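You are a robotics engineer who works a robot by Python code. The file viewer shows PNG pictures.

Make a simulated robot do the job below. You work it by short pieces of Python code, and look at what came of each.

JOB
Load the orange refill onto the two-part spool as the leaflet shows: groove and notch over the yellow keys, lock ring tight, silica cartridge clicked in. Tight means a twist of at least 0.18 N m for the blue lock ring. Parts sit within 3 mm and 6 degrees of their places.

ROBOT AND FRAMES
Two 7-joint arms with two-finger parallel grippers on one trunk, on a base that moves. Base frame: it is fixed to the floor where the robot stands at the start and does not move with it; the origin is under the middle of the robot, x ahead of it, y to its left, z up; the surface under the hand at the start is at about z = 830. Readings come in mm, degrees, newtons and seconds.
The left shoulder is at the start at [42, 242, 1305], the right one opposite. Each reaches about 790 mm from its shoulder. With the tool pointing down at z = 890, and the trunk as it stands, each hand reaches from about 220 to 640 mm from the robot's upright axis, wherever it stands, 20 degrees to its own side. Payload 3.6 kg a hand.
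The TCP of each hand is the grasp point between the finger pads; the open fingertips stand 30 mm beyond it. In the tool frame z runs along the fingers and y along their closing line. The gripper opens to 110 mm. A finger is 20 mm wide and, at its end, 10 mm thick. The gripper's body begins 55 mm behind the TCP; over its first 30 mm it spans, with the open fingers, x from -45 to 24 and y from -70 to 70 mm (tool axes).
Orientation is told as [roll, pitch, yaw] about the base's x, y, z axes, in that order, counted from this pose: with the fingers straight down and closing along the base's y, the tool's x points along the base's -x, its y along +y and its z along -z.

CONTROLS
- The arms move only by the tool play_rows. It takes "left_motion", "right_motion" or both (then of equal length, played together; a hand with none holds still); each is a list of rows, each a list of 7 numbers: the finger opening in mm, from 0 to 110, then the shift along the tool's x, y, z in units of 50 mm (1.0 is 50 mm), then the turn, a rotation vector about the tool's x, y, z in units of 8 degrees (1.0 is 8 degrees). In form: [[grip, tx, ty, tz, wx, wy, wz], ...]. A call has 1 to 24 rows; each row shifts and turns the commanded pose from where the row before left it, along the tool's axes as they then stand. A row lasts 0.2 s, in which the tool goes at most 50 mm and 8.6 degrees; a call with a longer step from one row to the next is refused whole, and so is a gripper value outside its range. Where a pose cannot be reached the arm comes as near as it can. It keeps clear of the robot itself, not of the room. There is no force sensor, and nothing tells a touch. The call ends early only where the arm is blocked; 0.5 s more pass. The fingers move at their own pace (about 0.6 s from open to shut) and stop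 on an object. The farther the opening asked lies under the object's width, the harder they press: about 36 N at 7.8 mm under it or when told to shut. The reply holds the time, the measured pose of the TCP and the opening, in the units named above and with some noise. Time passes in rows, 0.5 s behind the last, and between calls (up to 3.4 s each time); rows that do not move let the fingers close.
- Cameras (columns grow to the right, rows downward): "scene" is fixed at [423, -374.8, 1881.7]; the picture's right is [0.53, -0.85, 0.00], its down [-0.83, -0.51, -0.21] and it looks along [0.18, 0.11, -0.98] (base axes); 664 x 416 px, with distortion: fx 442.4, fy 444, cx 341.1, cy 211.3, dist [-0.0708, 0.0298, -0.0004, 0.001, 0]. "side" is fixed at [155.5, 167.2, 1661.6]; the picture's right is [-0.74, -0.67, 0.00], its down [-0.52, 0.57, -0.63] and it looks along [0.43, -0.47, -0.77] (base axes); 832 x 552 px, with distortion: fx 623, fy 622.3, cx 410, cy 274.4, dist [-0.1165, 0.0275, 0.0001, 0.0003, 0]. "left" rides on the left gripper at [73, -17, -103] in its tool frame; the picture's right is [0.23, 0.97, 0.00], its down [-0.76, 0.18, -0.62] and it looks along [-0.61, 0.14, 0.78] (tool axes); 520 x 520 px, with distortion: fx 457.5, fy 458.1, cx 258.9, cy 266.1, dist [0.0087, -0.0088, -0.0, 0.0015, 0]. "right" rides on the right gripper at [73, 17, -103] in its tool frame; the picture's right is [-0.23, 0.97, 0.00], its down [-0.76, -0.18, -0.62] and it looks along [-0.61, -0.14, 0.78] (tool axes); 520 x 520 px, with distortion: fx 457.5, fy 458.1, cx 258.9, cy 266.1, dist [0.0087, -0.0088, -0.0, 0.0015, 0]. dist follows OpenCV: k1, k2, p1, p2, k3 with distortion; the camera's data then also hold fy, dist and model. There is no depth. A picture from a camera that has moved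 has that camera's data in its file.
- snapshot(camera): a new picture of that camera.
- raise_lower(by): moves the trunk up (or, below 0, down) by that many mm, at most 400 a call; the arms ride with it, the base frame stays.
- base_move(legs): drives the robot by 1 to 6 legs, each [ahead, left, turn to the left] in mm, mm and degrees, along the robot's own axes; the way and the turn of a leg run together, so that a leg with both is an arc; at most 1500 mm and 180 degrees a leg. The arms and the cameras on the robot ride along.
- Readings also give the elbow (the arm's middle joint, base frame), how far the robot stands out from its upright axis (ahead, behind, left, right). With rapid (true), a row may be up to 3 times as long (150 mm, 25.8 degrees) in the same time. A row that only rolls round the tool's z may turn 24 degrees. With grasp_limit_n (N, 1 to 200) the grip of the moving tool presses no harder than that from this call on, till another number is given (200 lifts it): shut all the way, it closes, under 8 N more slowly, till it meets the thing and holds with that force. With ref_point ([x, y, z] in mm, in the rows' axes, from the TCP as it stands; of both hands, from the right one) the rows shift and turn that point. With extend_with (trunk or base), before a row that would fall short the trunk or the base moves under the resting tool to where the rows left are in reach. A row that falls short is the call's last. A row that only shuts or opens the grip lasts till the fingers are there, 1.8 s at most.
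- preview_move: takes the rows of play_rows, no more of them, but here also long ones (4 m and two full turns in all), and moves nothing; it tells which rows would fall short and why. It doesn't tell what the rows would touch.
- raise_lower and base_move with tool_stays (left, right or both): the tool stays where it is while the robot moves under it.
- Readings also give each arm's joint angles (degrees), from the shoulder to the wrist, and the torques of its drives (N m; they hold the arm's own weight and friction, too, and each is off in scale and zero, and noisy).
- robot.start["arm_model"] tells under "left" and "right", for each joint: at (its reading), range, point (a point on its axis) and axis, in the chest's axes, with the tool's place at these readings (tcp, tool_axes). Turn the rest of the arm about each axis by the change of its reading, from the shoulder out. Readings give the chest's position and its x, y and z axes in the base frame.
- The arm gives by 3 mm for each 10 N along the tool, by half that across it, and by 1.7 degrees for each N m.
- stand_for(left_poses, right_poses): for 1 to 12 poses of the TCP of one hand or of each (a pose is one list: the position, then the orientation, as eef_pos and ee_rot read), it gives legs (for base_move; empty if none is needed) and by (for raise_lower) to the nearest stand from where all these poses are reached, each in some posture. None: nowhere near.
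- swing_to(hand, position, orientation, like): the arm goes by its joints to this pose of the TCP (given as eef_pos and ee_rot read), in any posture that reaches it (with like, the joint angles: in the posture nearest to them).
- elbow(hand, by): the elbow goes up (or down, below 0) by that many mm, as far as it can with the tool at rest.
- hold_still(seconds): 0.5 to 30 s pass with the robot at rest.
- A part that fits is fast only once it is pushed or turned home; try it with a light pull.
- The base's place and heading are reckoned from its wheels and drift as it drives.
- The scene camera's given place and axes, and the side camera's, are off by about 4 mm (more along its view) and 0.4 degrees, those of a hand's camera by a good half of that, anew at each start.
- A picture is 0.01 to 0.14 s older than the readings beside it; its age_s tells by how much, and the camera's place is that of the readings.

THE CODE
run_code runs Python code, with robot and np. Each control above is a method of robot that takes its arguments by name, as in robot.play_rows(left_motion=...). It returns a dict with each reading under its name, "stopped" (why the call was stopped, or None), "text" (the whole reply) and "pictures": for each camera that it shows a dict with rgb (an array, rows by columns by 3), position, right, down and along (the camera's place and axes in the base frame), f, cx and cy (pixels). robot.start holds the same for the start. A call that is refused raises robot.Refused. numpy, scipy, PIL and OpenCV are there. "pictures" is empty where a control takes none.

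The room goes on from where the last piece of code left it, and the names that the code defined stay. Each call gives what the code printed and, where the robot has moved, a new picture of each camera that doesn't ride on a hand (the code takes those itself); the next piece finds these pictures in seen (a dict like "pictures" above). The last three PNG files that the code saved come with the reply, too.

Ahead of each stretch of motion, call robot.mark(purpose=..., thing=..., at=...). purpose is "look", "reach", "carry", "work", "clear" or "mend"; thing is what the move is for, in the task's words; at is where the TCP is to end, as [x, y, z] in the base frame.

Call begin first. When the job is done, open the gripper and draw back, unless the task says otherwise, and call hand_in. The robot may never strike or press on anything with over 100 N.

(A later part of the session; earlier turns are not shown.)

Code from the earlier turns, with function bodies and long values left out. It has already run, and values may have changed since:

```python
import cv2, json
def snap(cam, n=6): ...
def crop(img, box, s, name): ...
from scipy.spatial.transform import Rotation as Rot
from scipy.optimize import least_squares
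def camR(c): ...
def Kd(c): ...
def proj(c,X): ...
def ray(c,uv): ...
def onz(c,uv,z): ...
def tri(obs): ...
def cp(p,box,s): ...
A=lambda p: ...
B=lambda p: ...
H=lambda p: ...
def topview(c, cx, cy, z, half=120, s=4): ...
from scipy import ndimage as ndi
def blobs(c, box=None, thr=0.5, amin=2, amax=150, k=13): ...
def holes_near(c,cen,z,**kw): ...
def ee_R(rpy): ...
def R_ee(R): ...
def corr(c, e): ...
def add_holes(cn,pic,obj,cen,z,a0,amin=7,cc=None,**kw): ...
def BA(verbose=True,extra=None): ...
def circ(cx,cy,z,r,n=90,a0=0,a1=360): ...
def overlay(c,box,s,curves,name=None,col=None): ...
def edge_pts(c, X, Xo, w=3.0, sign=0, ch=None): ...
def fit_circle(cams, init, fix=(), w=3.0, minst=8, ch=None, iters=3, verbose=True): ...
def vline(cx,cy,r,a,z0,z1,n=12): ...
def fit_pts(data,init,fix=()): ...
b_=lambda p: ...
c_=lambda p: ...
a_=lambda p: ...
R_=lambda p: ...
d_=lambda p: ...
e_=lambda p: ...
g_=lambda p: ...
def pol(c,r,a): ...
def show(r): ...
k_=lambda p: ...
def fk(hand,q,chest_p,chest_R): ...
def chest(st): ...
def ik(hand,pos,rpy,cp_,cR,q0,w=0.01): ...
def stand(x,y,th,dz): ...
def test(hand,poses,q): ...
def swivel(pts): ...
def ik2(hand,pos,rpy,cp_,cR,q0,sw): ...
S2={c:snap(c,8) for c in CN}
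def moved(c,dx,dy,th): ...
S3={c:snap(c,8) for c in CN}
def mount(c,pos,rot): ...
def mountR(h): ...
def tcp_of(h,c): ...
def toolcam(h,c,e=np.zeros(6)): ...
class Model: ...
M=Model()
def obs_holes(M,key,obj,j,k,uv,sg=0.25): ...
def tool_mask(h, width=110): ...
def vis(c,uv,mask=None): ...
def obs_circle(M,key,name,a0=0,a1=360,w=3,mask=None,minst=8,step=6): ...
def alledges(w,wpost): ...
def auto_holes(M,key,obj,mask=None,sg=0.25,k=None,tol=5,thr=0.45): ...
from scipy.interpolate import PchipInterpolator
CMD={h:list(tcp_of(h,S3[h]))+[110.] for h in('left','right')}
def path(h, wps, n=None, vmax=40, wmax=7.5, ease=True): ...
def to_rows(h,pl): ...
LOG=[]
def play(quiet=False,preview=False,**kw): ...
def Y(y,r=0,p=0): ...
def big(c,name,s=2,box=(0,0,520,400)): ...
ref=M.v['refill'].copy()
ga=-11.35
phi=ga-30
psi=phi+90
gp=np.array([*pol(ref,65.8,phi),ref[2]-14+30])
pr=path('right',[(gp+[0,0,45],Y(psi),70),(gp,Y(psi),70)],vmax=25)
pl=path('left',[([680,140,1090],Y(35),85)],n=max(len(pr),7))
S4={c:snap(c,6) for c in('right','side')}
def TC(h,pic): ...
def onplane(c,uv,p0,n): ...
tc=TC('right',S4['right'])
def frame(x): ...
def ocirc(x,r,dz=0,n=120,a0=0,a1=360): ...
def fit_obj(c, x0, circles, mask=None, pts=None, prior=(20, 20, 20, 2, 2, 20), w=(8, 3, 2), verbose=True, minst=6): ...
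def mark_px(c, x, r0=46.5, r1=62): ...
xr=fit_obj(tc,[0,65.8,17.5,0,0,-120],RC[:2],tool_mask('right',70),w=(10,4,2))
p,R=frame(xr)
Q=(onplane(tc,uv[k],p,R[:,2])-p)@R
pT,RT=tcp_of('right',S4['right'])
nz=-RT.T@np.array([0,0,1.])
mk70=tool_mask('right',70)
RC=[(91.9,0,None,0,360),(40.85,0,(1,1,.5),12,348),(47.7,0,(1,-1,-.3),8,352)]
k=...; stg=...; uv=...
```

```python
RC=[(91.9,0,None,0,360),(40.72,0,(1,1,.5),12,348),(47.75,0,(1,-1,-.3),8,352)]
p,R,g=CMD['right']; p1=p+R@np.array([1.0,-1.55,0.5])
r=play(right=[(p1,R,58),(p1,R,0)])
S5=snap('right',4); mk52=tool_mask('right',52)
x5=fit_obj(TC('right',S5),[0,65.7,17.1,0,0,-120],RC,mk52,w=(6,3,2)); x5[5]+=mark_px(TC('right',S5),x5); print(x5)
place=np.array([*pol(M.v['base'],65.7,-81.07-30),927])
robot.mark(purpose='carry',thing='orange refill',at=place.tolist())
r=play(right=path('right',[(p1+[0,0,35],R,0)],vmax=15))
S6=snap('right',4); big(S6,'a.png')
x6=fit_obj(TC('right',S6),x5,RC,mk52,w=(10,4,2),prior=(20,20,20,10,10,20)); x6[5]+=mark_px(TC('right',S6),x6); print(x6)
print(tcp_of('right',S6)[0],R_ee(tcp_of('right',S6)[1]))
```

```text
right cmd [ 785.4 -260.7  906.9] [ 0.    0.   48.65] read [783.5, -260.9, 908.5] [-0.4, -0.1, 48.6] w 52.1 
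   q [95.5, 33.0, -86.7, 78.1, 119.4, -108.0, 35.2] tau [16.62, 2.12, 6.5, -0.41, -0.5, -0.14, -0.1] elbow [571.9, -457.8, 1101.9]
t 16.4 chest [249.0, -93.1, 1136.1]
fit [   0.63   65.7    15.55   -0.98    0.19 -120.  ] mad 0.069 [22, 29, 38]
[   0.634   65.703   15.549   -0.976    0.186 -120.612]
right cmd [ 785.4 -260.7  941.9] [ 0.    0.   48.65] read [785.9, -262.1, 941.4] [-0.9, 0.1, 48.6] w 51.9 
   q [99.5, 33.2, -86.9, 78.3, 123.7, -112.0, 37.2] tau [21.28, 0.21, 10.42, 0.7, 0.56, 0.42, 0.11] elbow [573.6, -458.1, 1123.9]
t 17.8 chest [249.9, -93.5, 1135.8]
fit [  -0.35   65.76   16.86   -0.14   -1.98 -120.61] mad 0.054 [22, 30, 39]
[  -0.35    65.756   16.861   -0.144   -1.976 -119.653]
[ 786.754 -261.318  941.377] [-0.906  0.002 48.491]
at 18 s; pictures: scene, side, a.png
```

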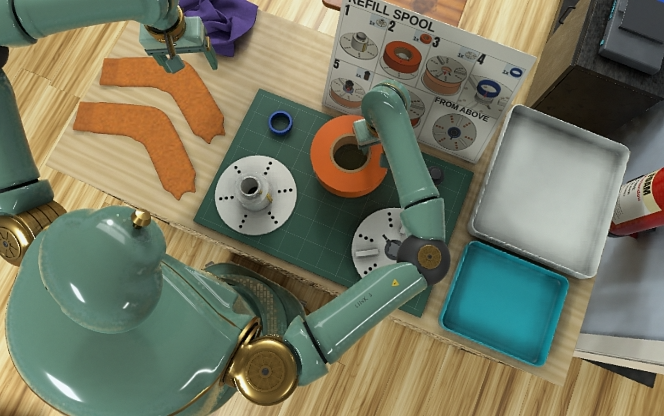

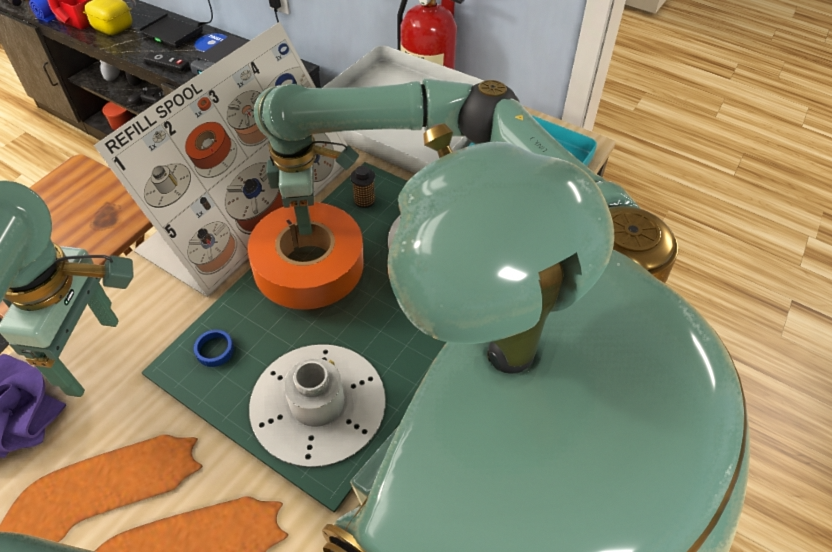

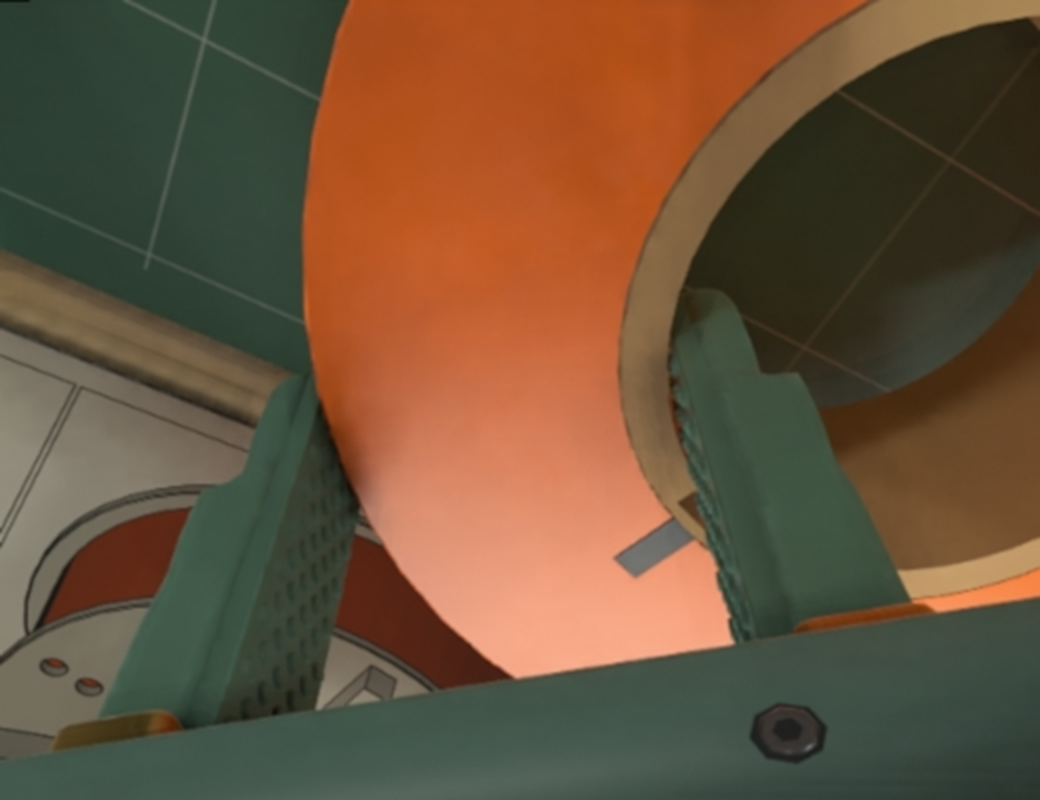

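```python
def fit_multi(views,x0,pts=None,prior=(20,20,20,10,10,20),w=(4,2,1.5),minst=6,verbose=True,sdout=False):
    # views: (cam, circles, mask); residuals in px
    x=np.array(x0,float); x0=x.copy()
    for ww in w:
        data=[]
        for c,circles,mask in views:
            sc_=c['f']/np.linalg.norm(x[:3]-c['position'])
            for r,dz,ch,a0,a1 in circles:
                n=max(6,int((a1-a0)*np.pi/180*r*sc_/4)); X=ocirc(x,r,dz,n,a0,a1); uv,stg=edge_pts(c,X,ocirc(x,r+2,dz,n,a0,a1),ww*(2 if sc_>1.5 else 1),ch=ch)
                k=(stg>minst)&vis(c,uv,mask)&vis(c,proj(c,X),mask); data.append((c,r,dz,uv[k],sc_))
        def f(y):
            p,R=frame(y); out=[(y-x0)/np.array(prior)*0.3]
            for c,r,dz,uv,sc_ in data:
                if len(uv): Q=(onplane(c,uv,p+R[:,2]*dz,R[:,2])-p)@R; out.append((np.hypot(Q[:,0],Q[:,1])-r)*min(sc_,1.5))
            for c,Xo,uv in (pts or []): out.append((proj(c,np.array(Xo)@R.T+p)-uv).ravel()*2)
            return np.concatenate(out)
        s=least_squares(f,x,loss='cauchy',f_scale=0.25); x=s.x
    if verbose: print('fit',x.round(2),'mad',np.median(np.abs(s.fun[6:])).round(3),[len(d[3]) for d in data],'sd',(0.25*np.sqrt(np.diag(np.linalg.pinv(s.jac.T@s.jac)))).round(2))
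    return x
def FC(cn,pic):
    M.pics['tmp']=(cn,pic,True); c=M.cam('tmp'); del M.pics['tmp']; return c
def HC(h,pic): return corr(pic,M.v['e_'+h])
def boxmask(c,*boxes):
    m=np.ones(c['rgb'].shape[:2],bool)
    for b in boxes: m[b[1]:b[3],b[0]:b[2]]=False
    return m
# height of the refill from the resting pictures
sd0=FC('side',S2['side']); sc0=FC('scene',S2['scene']); rest=np.r_[M.v['refill'][:3],0,0,0]
for c,r_,a0,a1,nm in((sd0,91.9,95,190,'outer side'),(sd0,40.72,-60,-20,'inner side'),(M.cam('right1'),91.9,150,220,'outer r1'),(M.cam('right1'),40.72,10,50,'inner r1')):
    X=ocirc(rest,r_,-55,30,a0,a1); uv,stg=edge_pts(c,X,ocirc(rest,r_+2,-55,30,a0,a1),3,ch=(1,0,0) if r_<50 else(-1,0,0)); uv=uv[stg>3]
    s=least_squares(lambda z:np.hypot(*(onz(c,uv,z[0])[:,:2]-rest[:2]).T)-r_,[836],loss='cauchy',f_scale=.3); print(nm,rest[2]-s.x,len(uv))
F6={c:FC(c,snap(c,6)) for c in('scene','side')}
crop(F6['side']['rgb'],(235,190,380,320),7,'b.png'); crop(F6['scene']['rgb'],(295,100,400,210),8,'c.png')
```

```text
outer side [54.405] 30
inner side [55.283] 30
outer r1 [57.191] 30
inner r1 [55.566] 30
at 18 s; pictures: b.png, c.png
```

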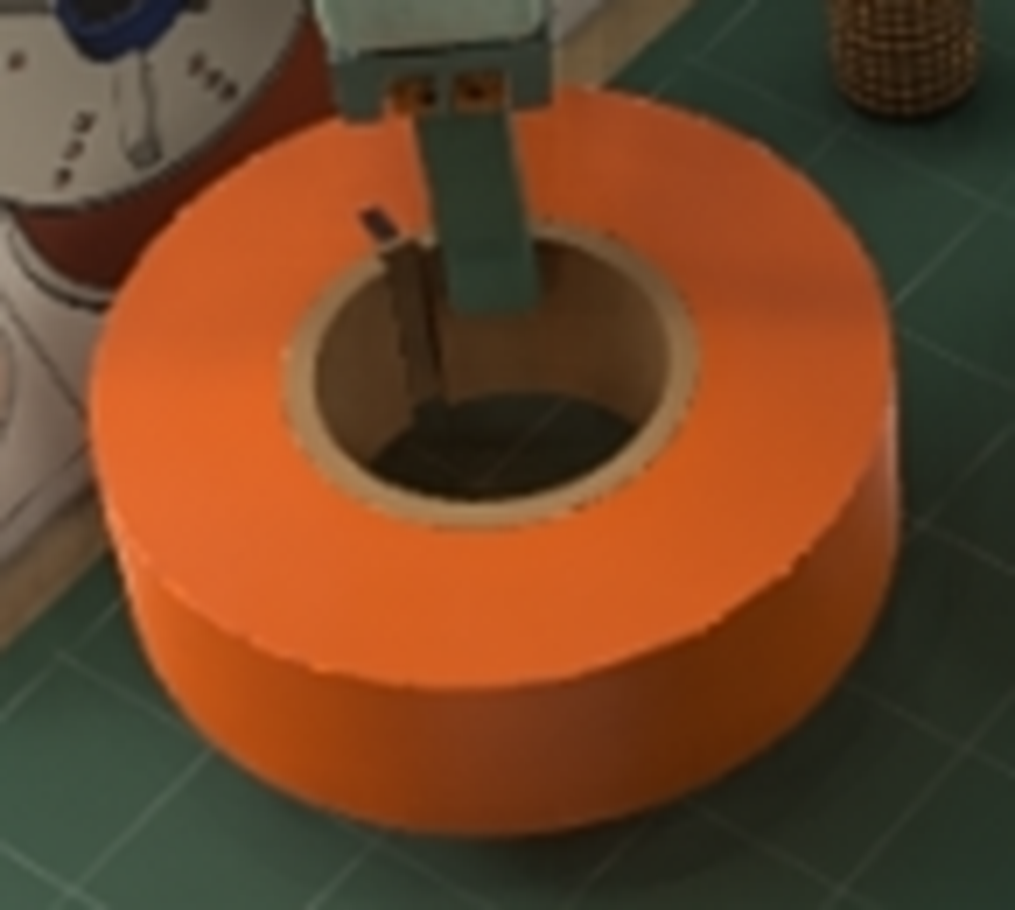

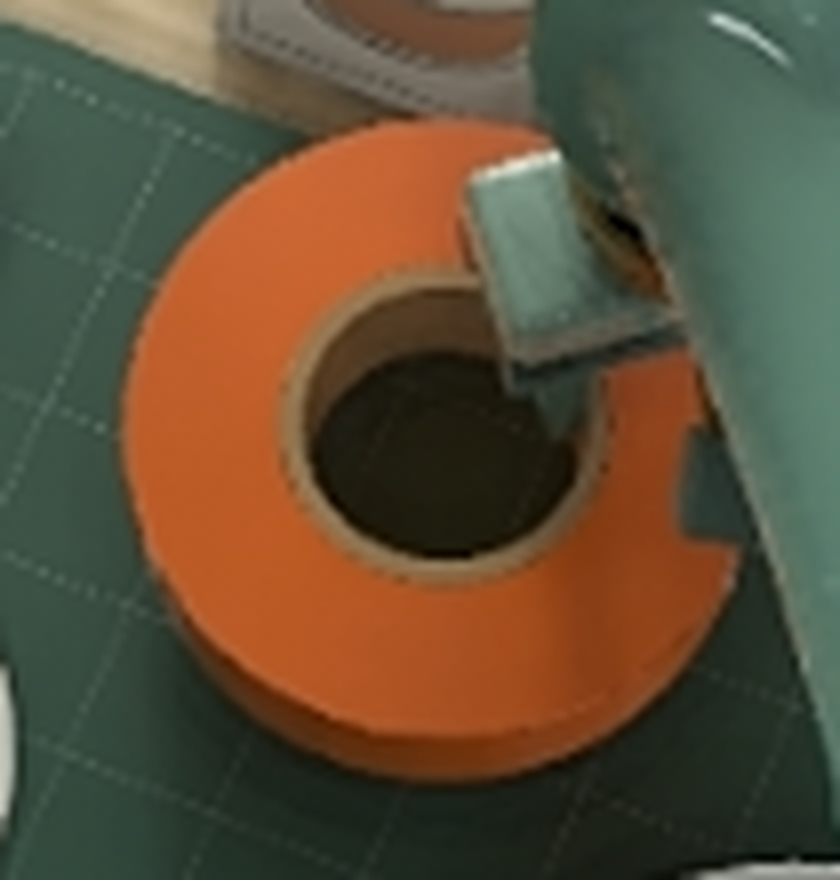

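```python
HR=55.5
def ref_views(F,mside=None,mscene=None,azs=147,azc=207):
    v=[]
    if 'side' in F: v.append((F['side'],[(91.9,0,(-1,0,0),0,360),(40.72,0,(1,1,.5),0,360),(47.75,0,(1,-1,-.3),0,360),(91.9,-HR,None,azs-65,azs+65)],mside))
    if 'scene' in F: v.append((F['scene'],[(91.9,0,(-1,0,0),0,360),(40.72,0,(1,1,.5),0,360),(47.75,0,(1,-1,-.3),0,360),(91.9,-HR,None,azc-45,azc+45)],mscene))
    return v
xrest=fit_multi(ref_views({'side':sd0,'scene':sc0}),rest)
x6w=fit_multi(ref_views(F6,boxmask(F6['side'],(278,150,318,212),(293,200,314,237)),boxmask(F6['scene'],(352,100,400,156),(378,100,400,172))),rest+[1,-2,33,0,0,0])
# the hand camera with the lower rim too
def RCH(): return [(91.9,0,(-1,0,0),0,360),(40.72,0,(1,1,.5),12,348),(47.75,0,(1,-1,-.3),8,352)]
def hand_ref(pic,x0,mask):
    c=TC('right',pic); x=fit_multi([(c,RCH()+[(40.72,HR,(1,0,-.5),-150,-15)],mask)],x0,w=(4,2,1)); x[5]+=mark_px(c,x); return x
xh4=hand_ref(S4['right'],[1,64.15,17.6,0,0,-120.4],mk70); print(xh4)
xh5=hand_ref(S5,x5,mk52); print(xh5)
xh6=hand_ref(S6,x6,mk52); print(xh6)
def tilt_w(Rt,x):
    n=-(Rt@frame(x)[1][:,2]); return np.degrees([-n[1],n[0]])
for pic,x in((S4['right'],xh4),(S5,xh5),(S6,xh6)):
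    p,R=tcp_of('right',pic); print(p+R@x[:3],tilt_w(R,x))
overlay(TC('right',S6),(0,0,520,400),2,[ocirc(xh6,91.9),ocirc(xh6,40.72),ocirc(xh6,47.75),ocirc(xh6,40.72,HR)],'a.png');
```

```text
fit [ 735.39 -215.37  891.41   -0.02    0.31    0.02] mad 0.115 [87, 38, 45, 31, 60, 25, 31, 15] sd [ 0.1   0.07  0.16  0.11  0.09 16.67]
fit [ 738.13 -216.87  922.85    0.37   -1.74   -0.  ] mad 0.115 [76, 33, 41, 32, 40, 19, 23, 15] sd [ 0.12  0.08  0.16  0.11  0.08 16.67]
fit [   1.1    64.16   16.92   -0.52    0.33 -120.4 ] mad 0.114 [90, 69, 75, 12] sd [ 0.05  0.03  0.09  0.05  0.07 16.67]
[   1.098   64.162   16.917   -0.525    0.327 -120.843]
fit [   0.63   65.7    15.59   -0.89    0.22 -120.61] mad 0.107 [68, 42, 63, 9] sd [ 0.06  0.04  0.13  0.08  0.06 16.67]
[   0.627   65.7     15.586   -0.887    0.217 -120.594]
fit [  -0.48   65.74   17.37    0.23   -1.84 -119.65] mad 0.114 [65, 41, 62, 22] sd [ 0.06  0.03  0.1   0.06  0.08 16.67]
[  -0.477   65.735   17.368    0.227   -1.835 -119.757]
[ 736.037 -216.34   891.601] [0.057 0.218]
[ 735.15  -216.206  892.088] [0.304 0.533]
[ 738.056 -217.583  922.972] [ 0.622 -2.063]
at 18 s; pictures: a.png
```

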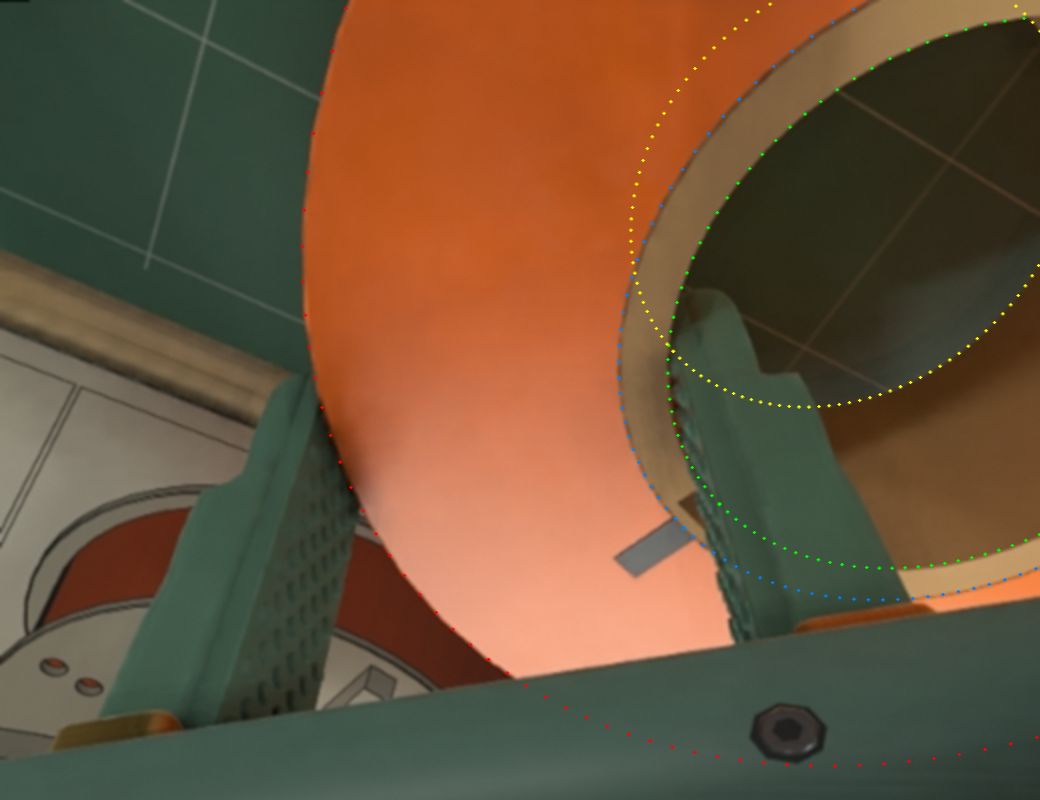

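```python
def Rz(a): return Rot.from_euler('z',a,degrees=True).as_matrix()
FL=np.diag([1.,-1,-1])
def tool_for(xo,pos,ang):
    # tool pose that puts the held object's frame (xo in the tool) upright at pos with spin ang
    po,Ro=frame(xo); Rt=Rz(ang)@FL@Ro.T; return np.array(pos)-Rt@po,Rt
def defl(h,pic):
    p,R=tcp_of(h,pic); pc,Rc,_=CMD[h]; return Rc.T@(p-pc),Rc.T@R
def cmd_for(p,R,d): Rc=R@d[1].T; return p-Rc@d[0],Rc
hubp=M.v['base'][:2].copy(); keya=M.v['base'][3]-90
d=defl('right',S6); print(d[0],np.degrees(Rot.from_matrix(d[1]).as_rotvec()))
pt,Rt=cmd_for(*tool_for(xh6,[*hubp,916.4+10+HR],keya),d); print(pt,R_ee(Rt))
p0,R0,_=CMD['right']
def slerp(Ra,Rb,a): return Rot.from_rotvec(Rot.from_matrix(Rb@Ra.T).as_rotvec()*a).as_matrix()@Ra
m1=p0+(pt-p0)*0.3; m1[2]=pt[2]-6; m2=p0+(pt-p0)*0.65; m2[2]=pt[2]+3
pr=path('right',[(m1,slerp(R0,Rt,.3),0),(m2,slerp(R0,Rt,.65),0),(pt,Rt,0)],vmax=25,wmax=6); print(len(pr))
play(preview=True,right=pr)
```

```text
[-0.413 -1.41   0.526] [0.906 0.003 0.159]
[ 529.359 -121.557  999.581] [  1.139   1.83  -20.661]
14
every row is in reach
at 18 s; pictures: scene, side
```

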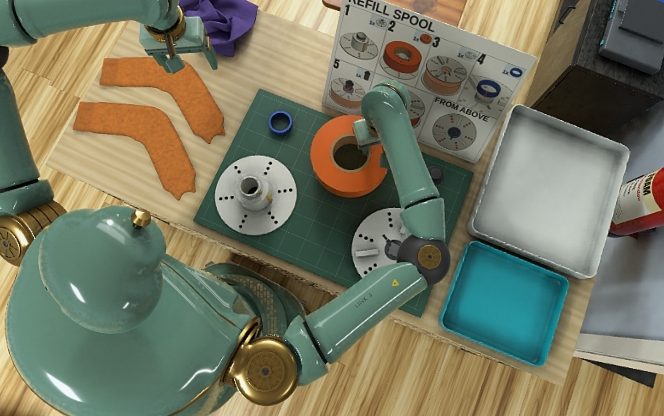

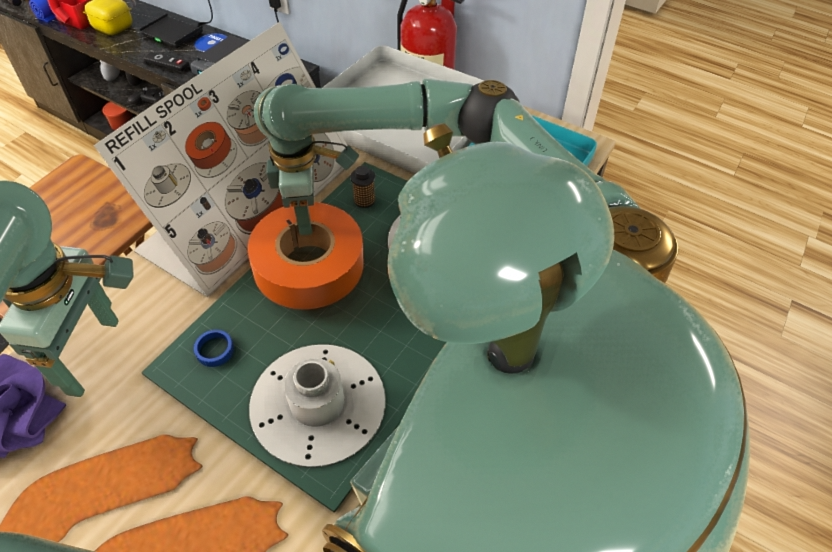

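```python
r=play(right=pr)
S7=snap('right',5); big(S7,'a.png'); F7={c:FC(c,snap(c,6)) for c in('scene','side')}
xh7=hand_ref(S7,xh6,mk52); print(xh7); p,R=tcp_of('right',S7); print(p,R_ee(R),p+R@xh7[:3],tilt_w(R,xh7))
crop(F7['side']['rgb'],(225,230,400,480),5,'b.png'); crop(F7['scene']['rgb'],(180,110,330,260),6,'c.png')
```

```text
right cmd [ 529.4 -121.6  999.6] [  1.14   1.83 -20.66] read [530.9, -122.8, 998.6] [0.9, 1.8, -20.5] w 51.9 
   q [127.0, 22.7, -103.4, 125.6, 134.3, -86.3, 147.2] tau [13.46, 2.42, 9.51, -3.89, -0.12, 0.47, 0.07] elbow [562.9, -403.2, 1257.7]
t 21.6 chest [249.0, -94.4, 1138.1]
fit [  -0.42   65.81   16.64   -0.16   -1.96 -119.76] mad 0.13 [67, 35, 63, 9] sd [ 0.08  0.05  0.14  0.08  0.07 16.67]
[  -0.423   65.805   16.644   -0.162   -1.963 -119.507]
[ 531.481 -122.269  999.131] [  0.813   1.716 -20.733] [554.813 -60.494 983.416] [ 0.824 -0.575]
at 22 s; pictures: scene, side, a.png, b.png, c.png
```

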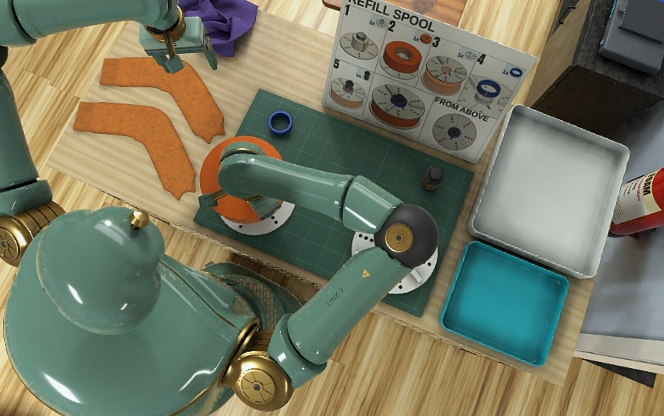

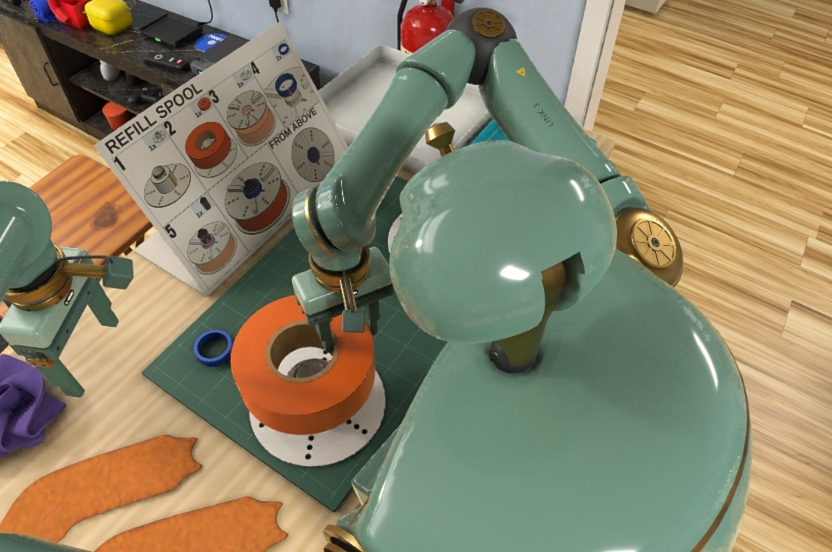

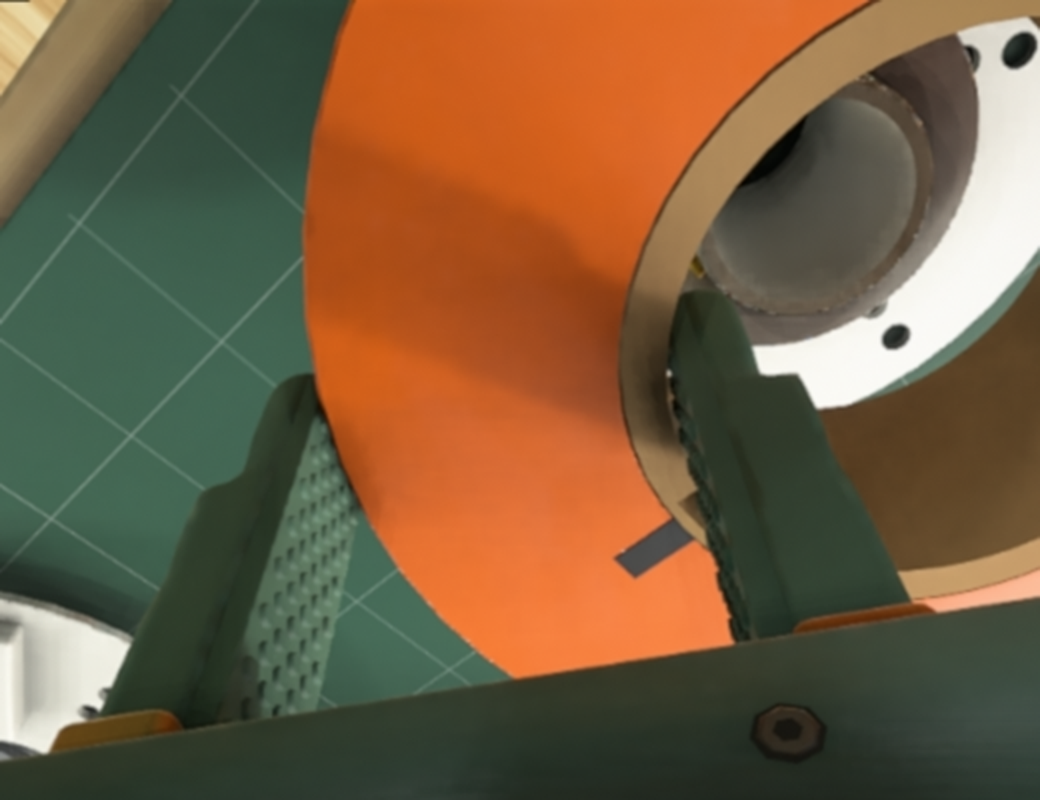

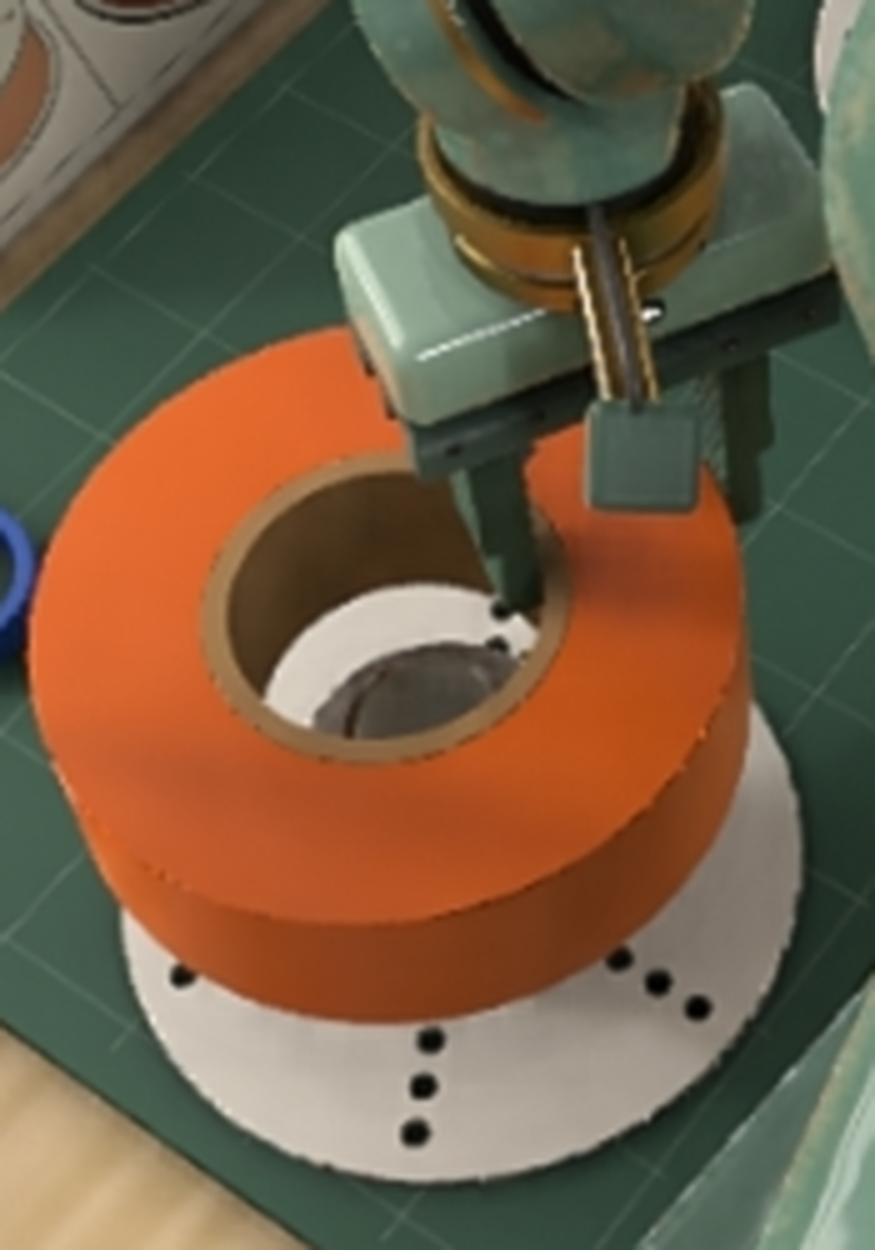

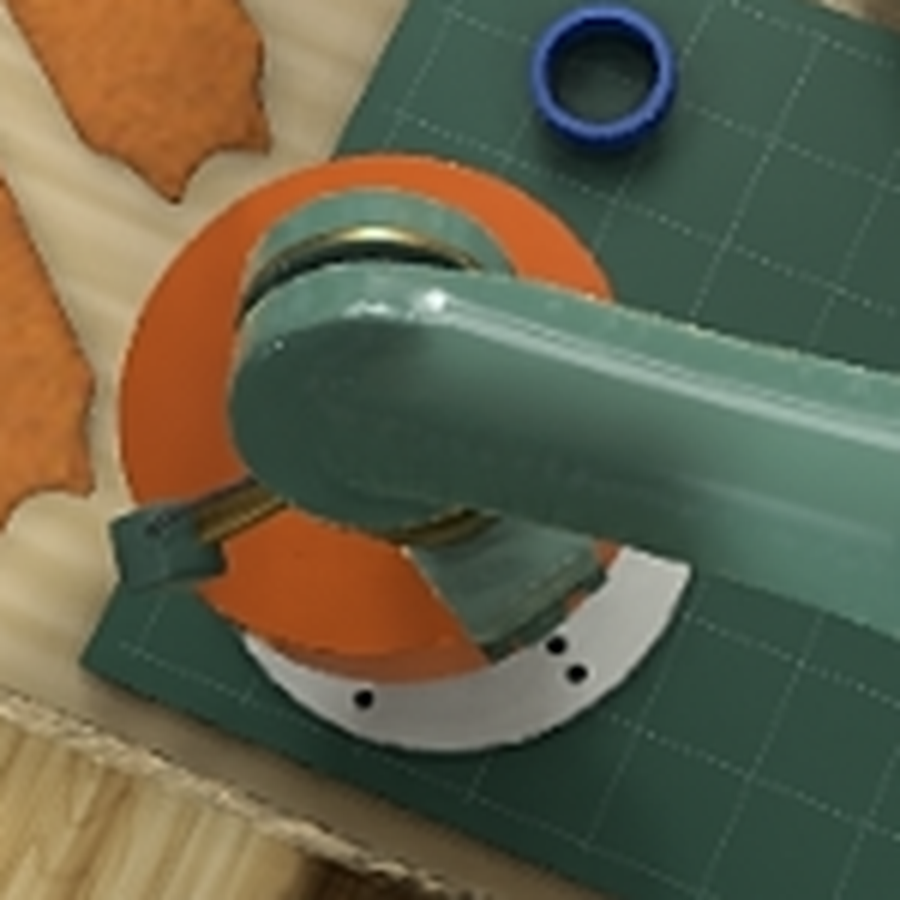

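```python
def polymask(c,*polys,base=None):
    m=np.ones(c['rgb'].shape[:2],np.uint8) if base is None else base.astype(np.uint8)
    for p in polys: cv2.fillPoly(m,[np.round(np.array(p)).astype(np.int32)],0)
    return m.astype(bool)
def inside(c,X,er=3):
    m=np.zeros(c['rgb'].shape[:2],np.uint8); cv2.fillPoly(m,[proj(c,X).round().astype(np.int32)],1); return ndi.binary_erosion(m,iterations=er)
ms=polymask(F7['side'],cp([(330,200),(870,200),(870,540),(570,540),(545,625),(490,625),(435,490),(400,480),(335,330)],(225,230),5))
mc=polymask(F7['scene'],cp([(90,500),(230,470),(215,380),(240,240),(380,175),(530,260),(900,370),(900,640),(700,570),(610,610),(490,680),(390,560),(240,550),(230,600),(110,610)],(180,110),6))
x7w=fit_multi(ref_views(F7,ms,mc,150,248),[553,-61.5,982.5,0,0,0])
hc=HC('right',S7); tc=TC('right',S7)
bore=inside(tc,ocirc(xh7,40.72))&inside(tc,ocirc(xh7,40.72,HR))&mk52
b0=M.v['base']; ZS=55.7; ZN=76.8
def hubfit(hc,mask,x0,dots=True,circles=None,prior=(5,5,5,.03,.03,2)):
    pts=[]
    if dots:
        mmpx=np.linalg.norm(x0[:3]-hc['position'])/hc['f']; b=blobs(hc,thr=.45,amin=8,amax=int(60/mmpx**2),k=int(12/mmpx)|1)
        for j in range(3):
            for k in range(6):
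                Xo=np.array([*pol([0,0],M.v['rr'][j],60*k),0]); p,R=frame(x0); X=R@Xo+p; u=proj(hc,X)[0]
                if len(b) and vis(hc,proj(hc,circ(*X,3.5,12)),mask).all():
                    d=np.hypot(*(b[:,:2]-u).T); i=d.argmin(); area=cv2.contourArea(proj(hc,circ(*X,3.1,24)).astype(np.float32))
                    if d[i]<10 and b[i,2]>.7*area: pts.append((hc,Xo,b[i,:2]))
    print('dots',len(pts))
    return fit_multi([(hc,circles or [(39.9,ZS,(1,1,1),-60,130),(19.6,ZN,None,0,360),(100.1,0,(-1,-1,-1),0,360)],mask)],x0,pts=pts,prior=prior,w=(4,2,1),minst=3)
xb7=hubfit(hc,bore,np.r_[b0[:3],0,0,b0[3]])
p,R=tcp_of('right',S7); po,Ro=frame(xh7)
print('hand cam: top',p+R@po,'bottom',p+R@(po+Ro[:,2]*HR),'groove',np.degrees(np.arctan2((R@Ro)[1,0],(R@Ro)[0,0])),'hub',xb7)
po,Ro=frame(x7w); print('fixed: top',po,'bottom',po-Ro[:,2]*HR,'hub',b0)
overlay(hc,(330,0,520,220),5,[ocirc(xb7,39.9,ZS),ocirc(xb7,19.6,ZN),ocirc(xb7,23.2,ZN),ocirc(xb7,100.1,0),np.array([[*pol(xb7,r_,xb7[5]+60*k),xb7[2]] for r_ in(58,72,86) for k in range(6)])],'a.png');
```

```text
fit [553.2  -58.66 983.43   0.42   0.24   0.  ] mad 0.121 [78, 30, 44, 39, 40, 0, 0, 5] sd [ 0.18  0.1   0.34  0.13  0.09 16.67]
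dots 1
fit [552.34 -64.18 843.38  -0.29   0.28   8.87] mad 0.146 [31, 28, 26] sd [0.46 0.18 0.76 0.1  0.07 0.14]
hand cam: top [554.813 -60.494 983.416] bottom [555.37  -59.696 927.925] groove -81.25038412062374 hub [552.344 -64.183 843.38   -0.293   0.284   8.866]
fixed: top [553.201 -58.664 983.426] bottom [552.969 -58.254 927.928] hub [552.557 -61.473 839.599   8.934]
at 22 s; pictures: a.png
```

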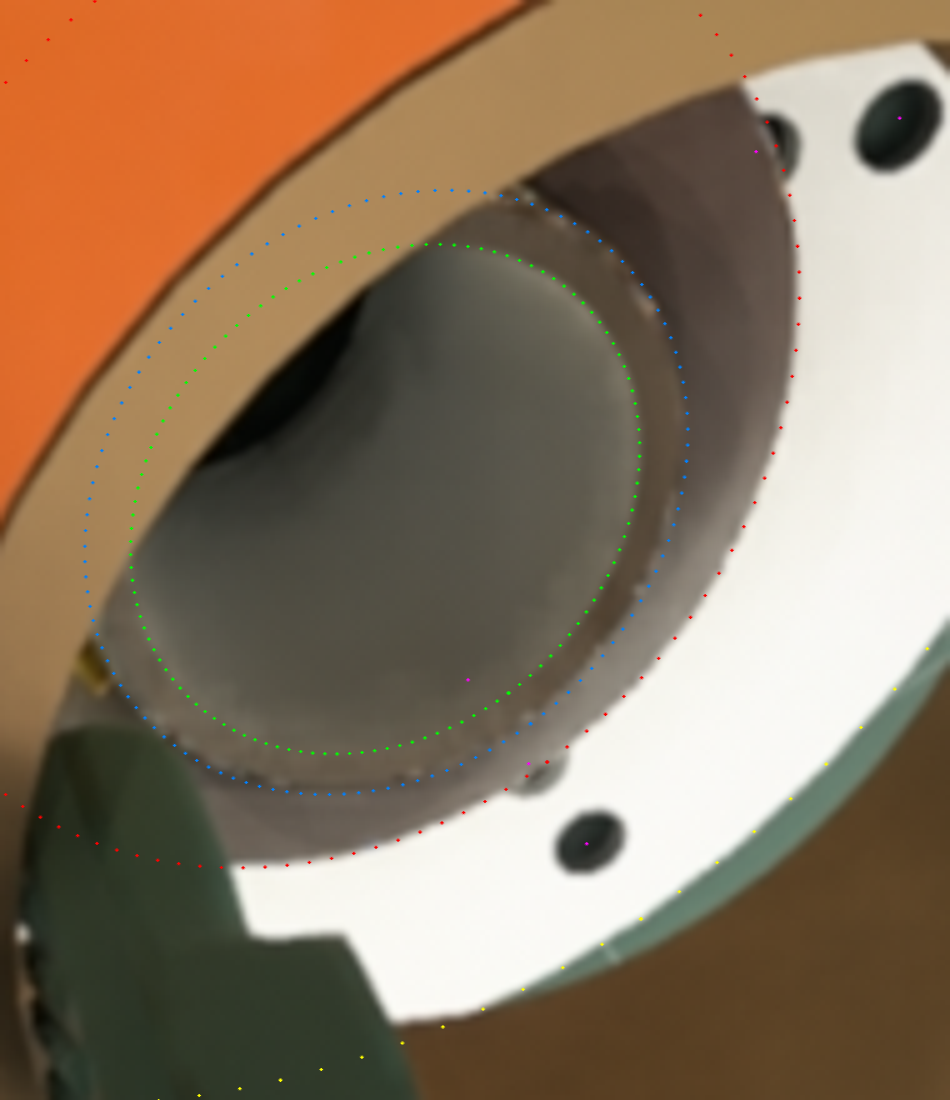

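```python
def hand_ref(pic,x0,mask):
    c=TC('right',pic); x=fit_multi([(c,RCH()+[(40.72,HR,None,-20,120)],mask)],x0,w=(4,2,1)); x[5]+=mark_px(c,x); return x
xh7=hand_ref(S7,xh7,mk52)
xb7=hubfit(hc,bore,np.r_[553.9,-63.3,b0[2],0,0,b0[3]],prior=(5,5,.03,.01,.01,2))
def report_ref(pic,xh,xb):
    p,R=tcp_of('right',pic); po,Ro=frame(xh)
    top=p+R@po; bot=p+R@(po+Ro[:,2]*HR); ga=np.degrees(np.arctan2((R@Ro)[1,0],(R@Ro)[0,0]))
    print('hand cam: top-hub',(top-xb[:3]).round(2),'bottom-hub',(bot-xb[:3]).round(2),'groove-key',round(ga-xb[5]+90,2),'tilt',tilt_w(R,xh).round(2))
def report_fixed(xw):
    po,Ro=frame(xw); print('fixed: top-hub',(po-b0[:3]).round(2),'bottom-hub',(po-Ro[:,2]*HR-b0[:3]).round(2),'tilt',xw[3:5].round(2))
report_ref(S7,xh7,xb7); report_fixed(x7w)
```

```text
fit [  -0.46   65.8    16.85   -0.01   -1.84 -119.51] mad 0.127 [65, 34, 62, 6] sd [ 0.08  0.05  0.15  0.11  0.1  16.67]
dots 1
fit [554.53 -63.16 839.6   -0.     0.14   8.81] mad 0.199 [31, 30, 25] sd [0.04 0.07 0.02 0.01 0.03 0.07]
hand cam: top-hub [  0.31   2.65 143.61] bottom-hub [ 0.71  3.35 88.12] groove-key 0.01 tilt [ 0.73 -0.41]
fixed: top-hub [  0.64   2.81 143.83] bottom-hub [ 0.41  3.22 88.33] tilt [0.42 0.24]
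at 22 s; pictures: none, as the robot has not moved
```

```python
def hand_ref(pic,x0,mask):
    c=TC('right',pic); x=fit_multi([(c,RCH()+[(40.72,HR,None,-150,-15)],mask)],x0,w=(4,2,1)); x[5]+=mark_px(c,x); return x
xh7=hand_ref(S7,xh7,mk52); report_ref(S7,xh7,xb7)
def adj(h,shift,rot=(0,0,0),about=None):
    p,R,g=CMD[h]; Q=Rot.from_rotvec(np.radians(rot)).as_matrix(); a=p if about is None else np.array(about,float)
    return a+Q@(p-a)+shift,Q@R
pt,Rt=adj('right',np.array([-0.5,-3.25,-28.5]),(-0.5,0,0),[553,-58.3,928])
r=play(right=path('right',[(pt+[0,0,12],Rt,0),(pt,Rt,0)],vmax=10))
def measure_ref(xh,xb,xw):
    S=snap('right',5); F={c:FC(c,snap(c,6)) for c in('side',)}
    xh=hand_ref(S,xh,mk52); tc=TC('right',S); hc=HC('right',S)
    bore=inside(tc,ocirc(xh,40.72))&inside(tc,ocirc(xh,40.72,HR))&mk52
    xb=hubfit(hc,bore,xb,prior=(5,5,.03,.01,.01,2)); report_ref(S,xh,xb)
    big(S,'a.png'); crop(F['side']['rgb'],(225,250,400,480),5,'b.png')
    return S,F,xh,xb
S8,F8,xh8,xb8=measure_ref(xh7,xb7,x7w)
```

```text
fit [  -0.55   65.8    17.19    0.24   -1.84 -119.58] mad 0.12 [66, 35, 62, 29] sd [ 0.07  0.05  0.1   0.06  0.06 16.67]
hand cam: top-hub [  0.39   2.63 143.26] bottom-hub [ 0.7   3.1  87.77] groove-key 0.05 tilt [ 0.49 -0.32]
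right cmd [ 528.9 -124.2  971.6] [  0.67   1.65 -20.67] read [528.7, -124.6, 970.1] [0.6, 1.3, -20.7] w 51.9 
   q [123.9, 22.3, -105.2, 127.0, 128.8, -84.9, 149.1] tau [15.07, 1.4, 8.81, -2.94, -0.15, 0.43, -0.01] elbow [570.9, -405.6, 1239.8]
t 22.9 chest [250.7, -93.7, 1135.4]
fit [  -0.52   65.8    17.23    0.23   -1.94 -119.61] mad 0.132 [66, 41, 62, 29] sd [ 0.06  0.04  0.1   0.05  0.07 16.67]
dots 0
fit [552.43 -63.18 839.61  -0.     0.14   8.81] mad 0.253 [22, 44, 0] sd [0.05 0.07 0.03 0.01 0.01 1.67]
hand cam: top-hub [  0.24  -0.03 114.76] bottom-hub [ 0.89  0.08 59.26] groove-key -0.0 tilt [ 0.1  -0.68]
at 23 s; pictures: scene, side, a.png, b.png
```

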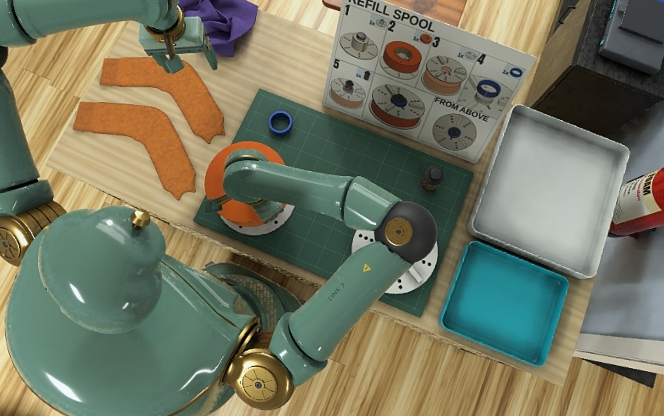

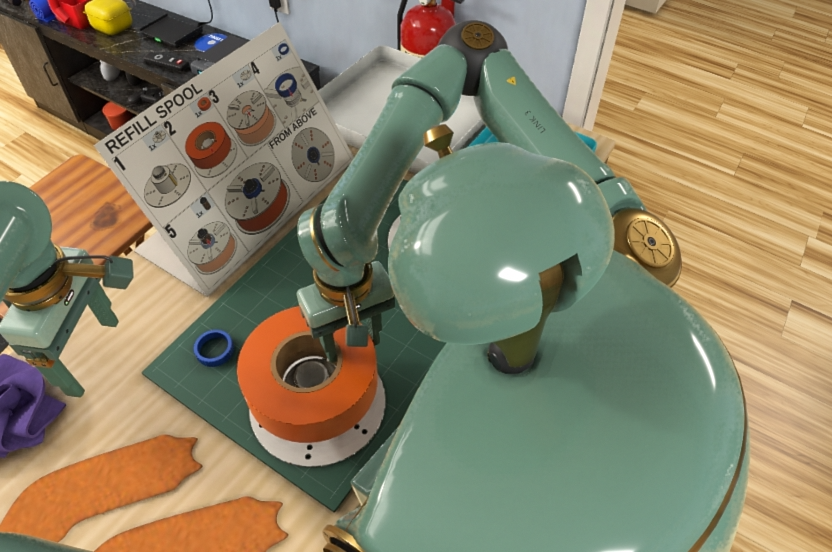

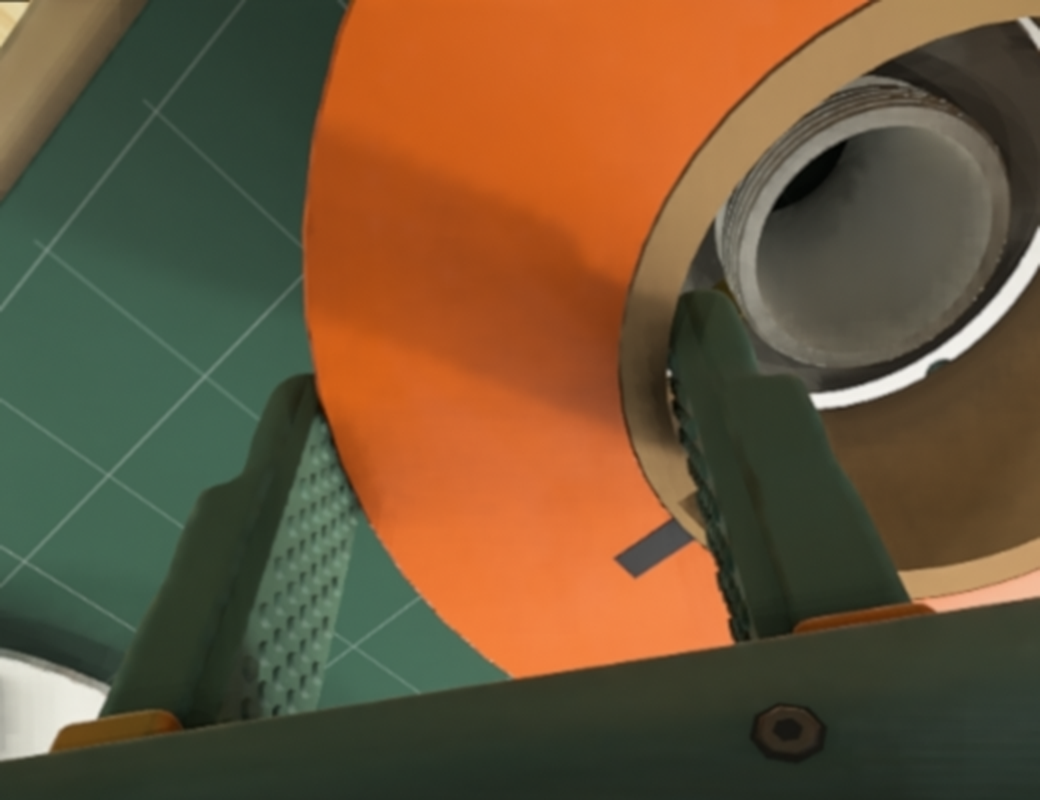

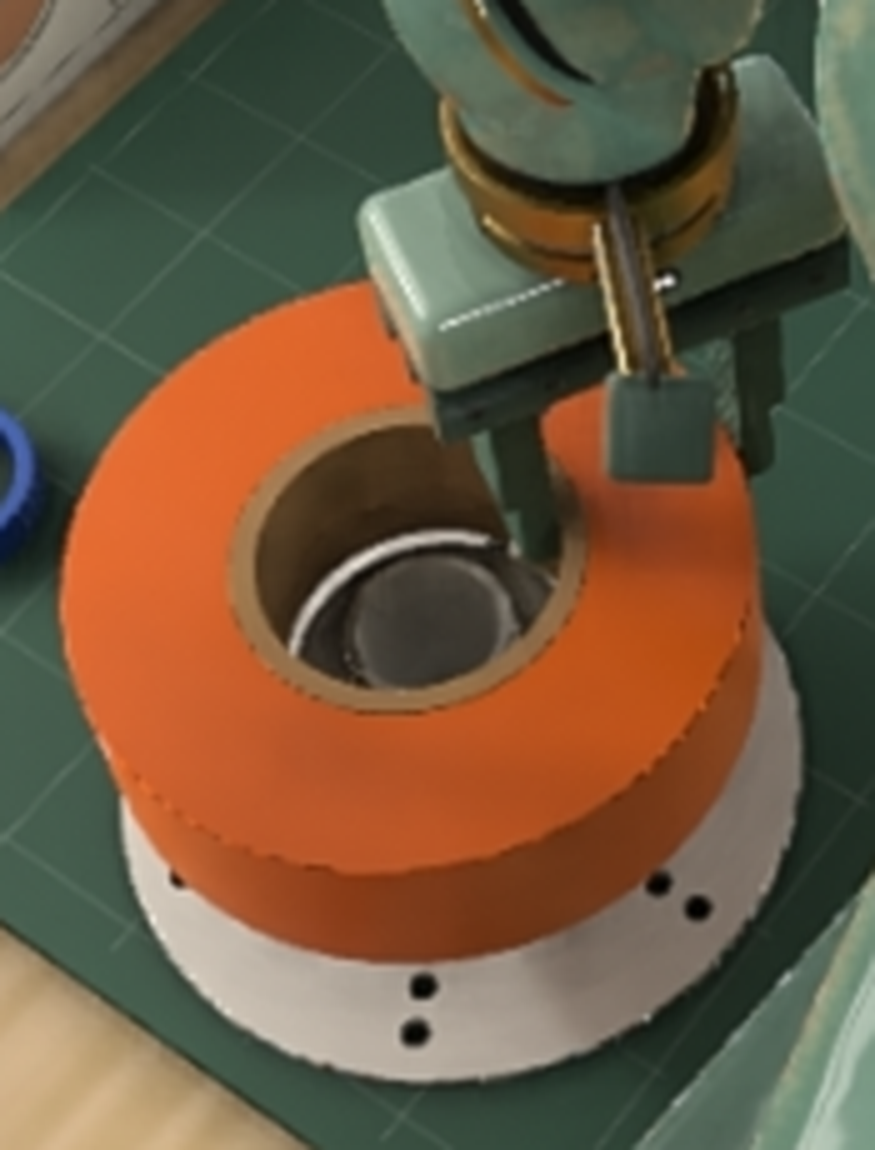

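```python
F8['scene']=FC('scene',snap('scene',6))
def shifted(polys,c,X0,X1): return np.array(polys)+(proj(c,X1)-proj(c,X0))
ms8=polymask(F8['side'],cp([(350,150),(870,150),(870,500),(590,500),(565,580),(510,580),(460,450),(420,450),(355,290)],(225,250),5))
mc8=polymask(F8['scene'],shifted(cp([(80,490),(220,460),(205,380),(230,230),(380,165),(540,250),(900,360),(900,640),(700,580),(620,620),(490,690),(380,570),(240,560),(230,610),(100,620)],(180,110),6),F8['scene'],[530,-120,1150],[530,-123,1122]))
x8w=fit_multi(ref_views(F8,ms8,mc8,150,248),[552.6,-61.5,954.5,0,0,0]); report_fixed(x8w)
hc=HC('right',S8); p,R=tcp_of('right',S8); po,Ro=frame(xh8)
overlay(hc,(330,0,520,220),5,[ocirc(xb8,39.9,ZS),ocirc(xb8,19.6,ZN),ocirc(xb8,23.2,ZN),ocirc(xh8,40.72,HR)@R.T+p],'a.png');
```

```text
fit [553.1  -61.18 954.83   0.14   0.01   0.01] mad 0.126 [78, 33, 42, 38, 34, 0, 0, 5] sd [ 0.18  0.1   0.36  0.16  0.1  16.67]
fixed: top-hub [  0.54   0.3  115.23] bottom-hub [ 0.53  0.43 59.73] tilt [0.14 0.01]
at 23 s; pictures: a.png
```

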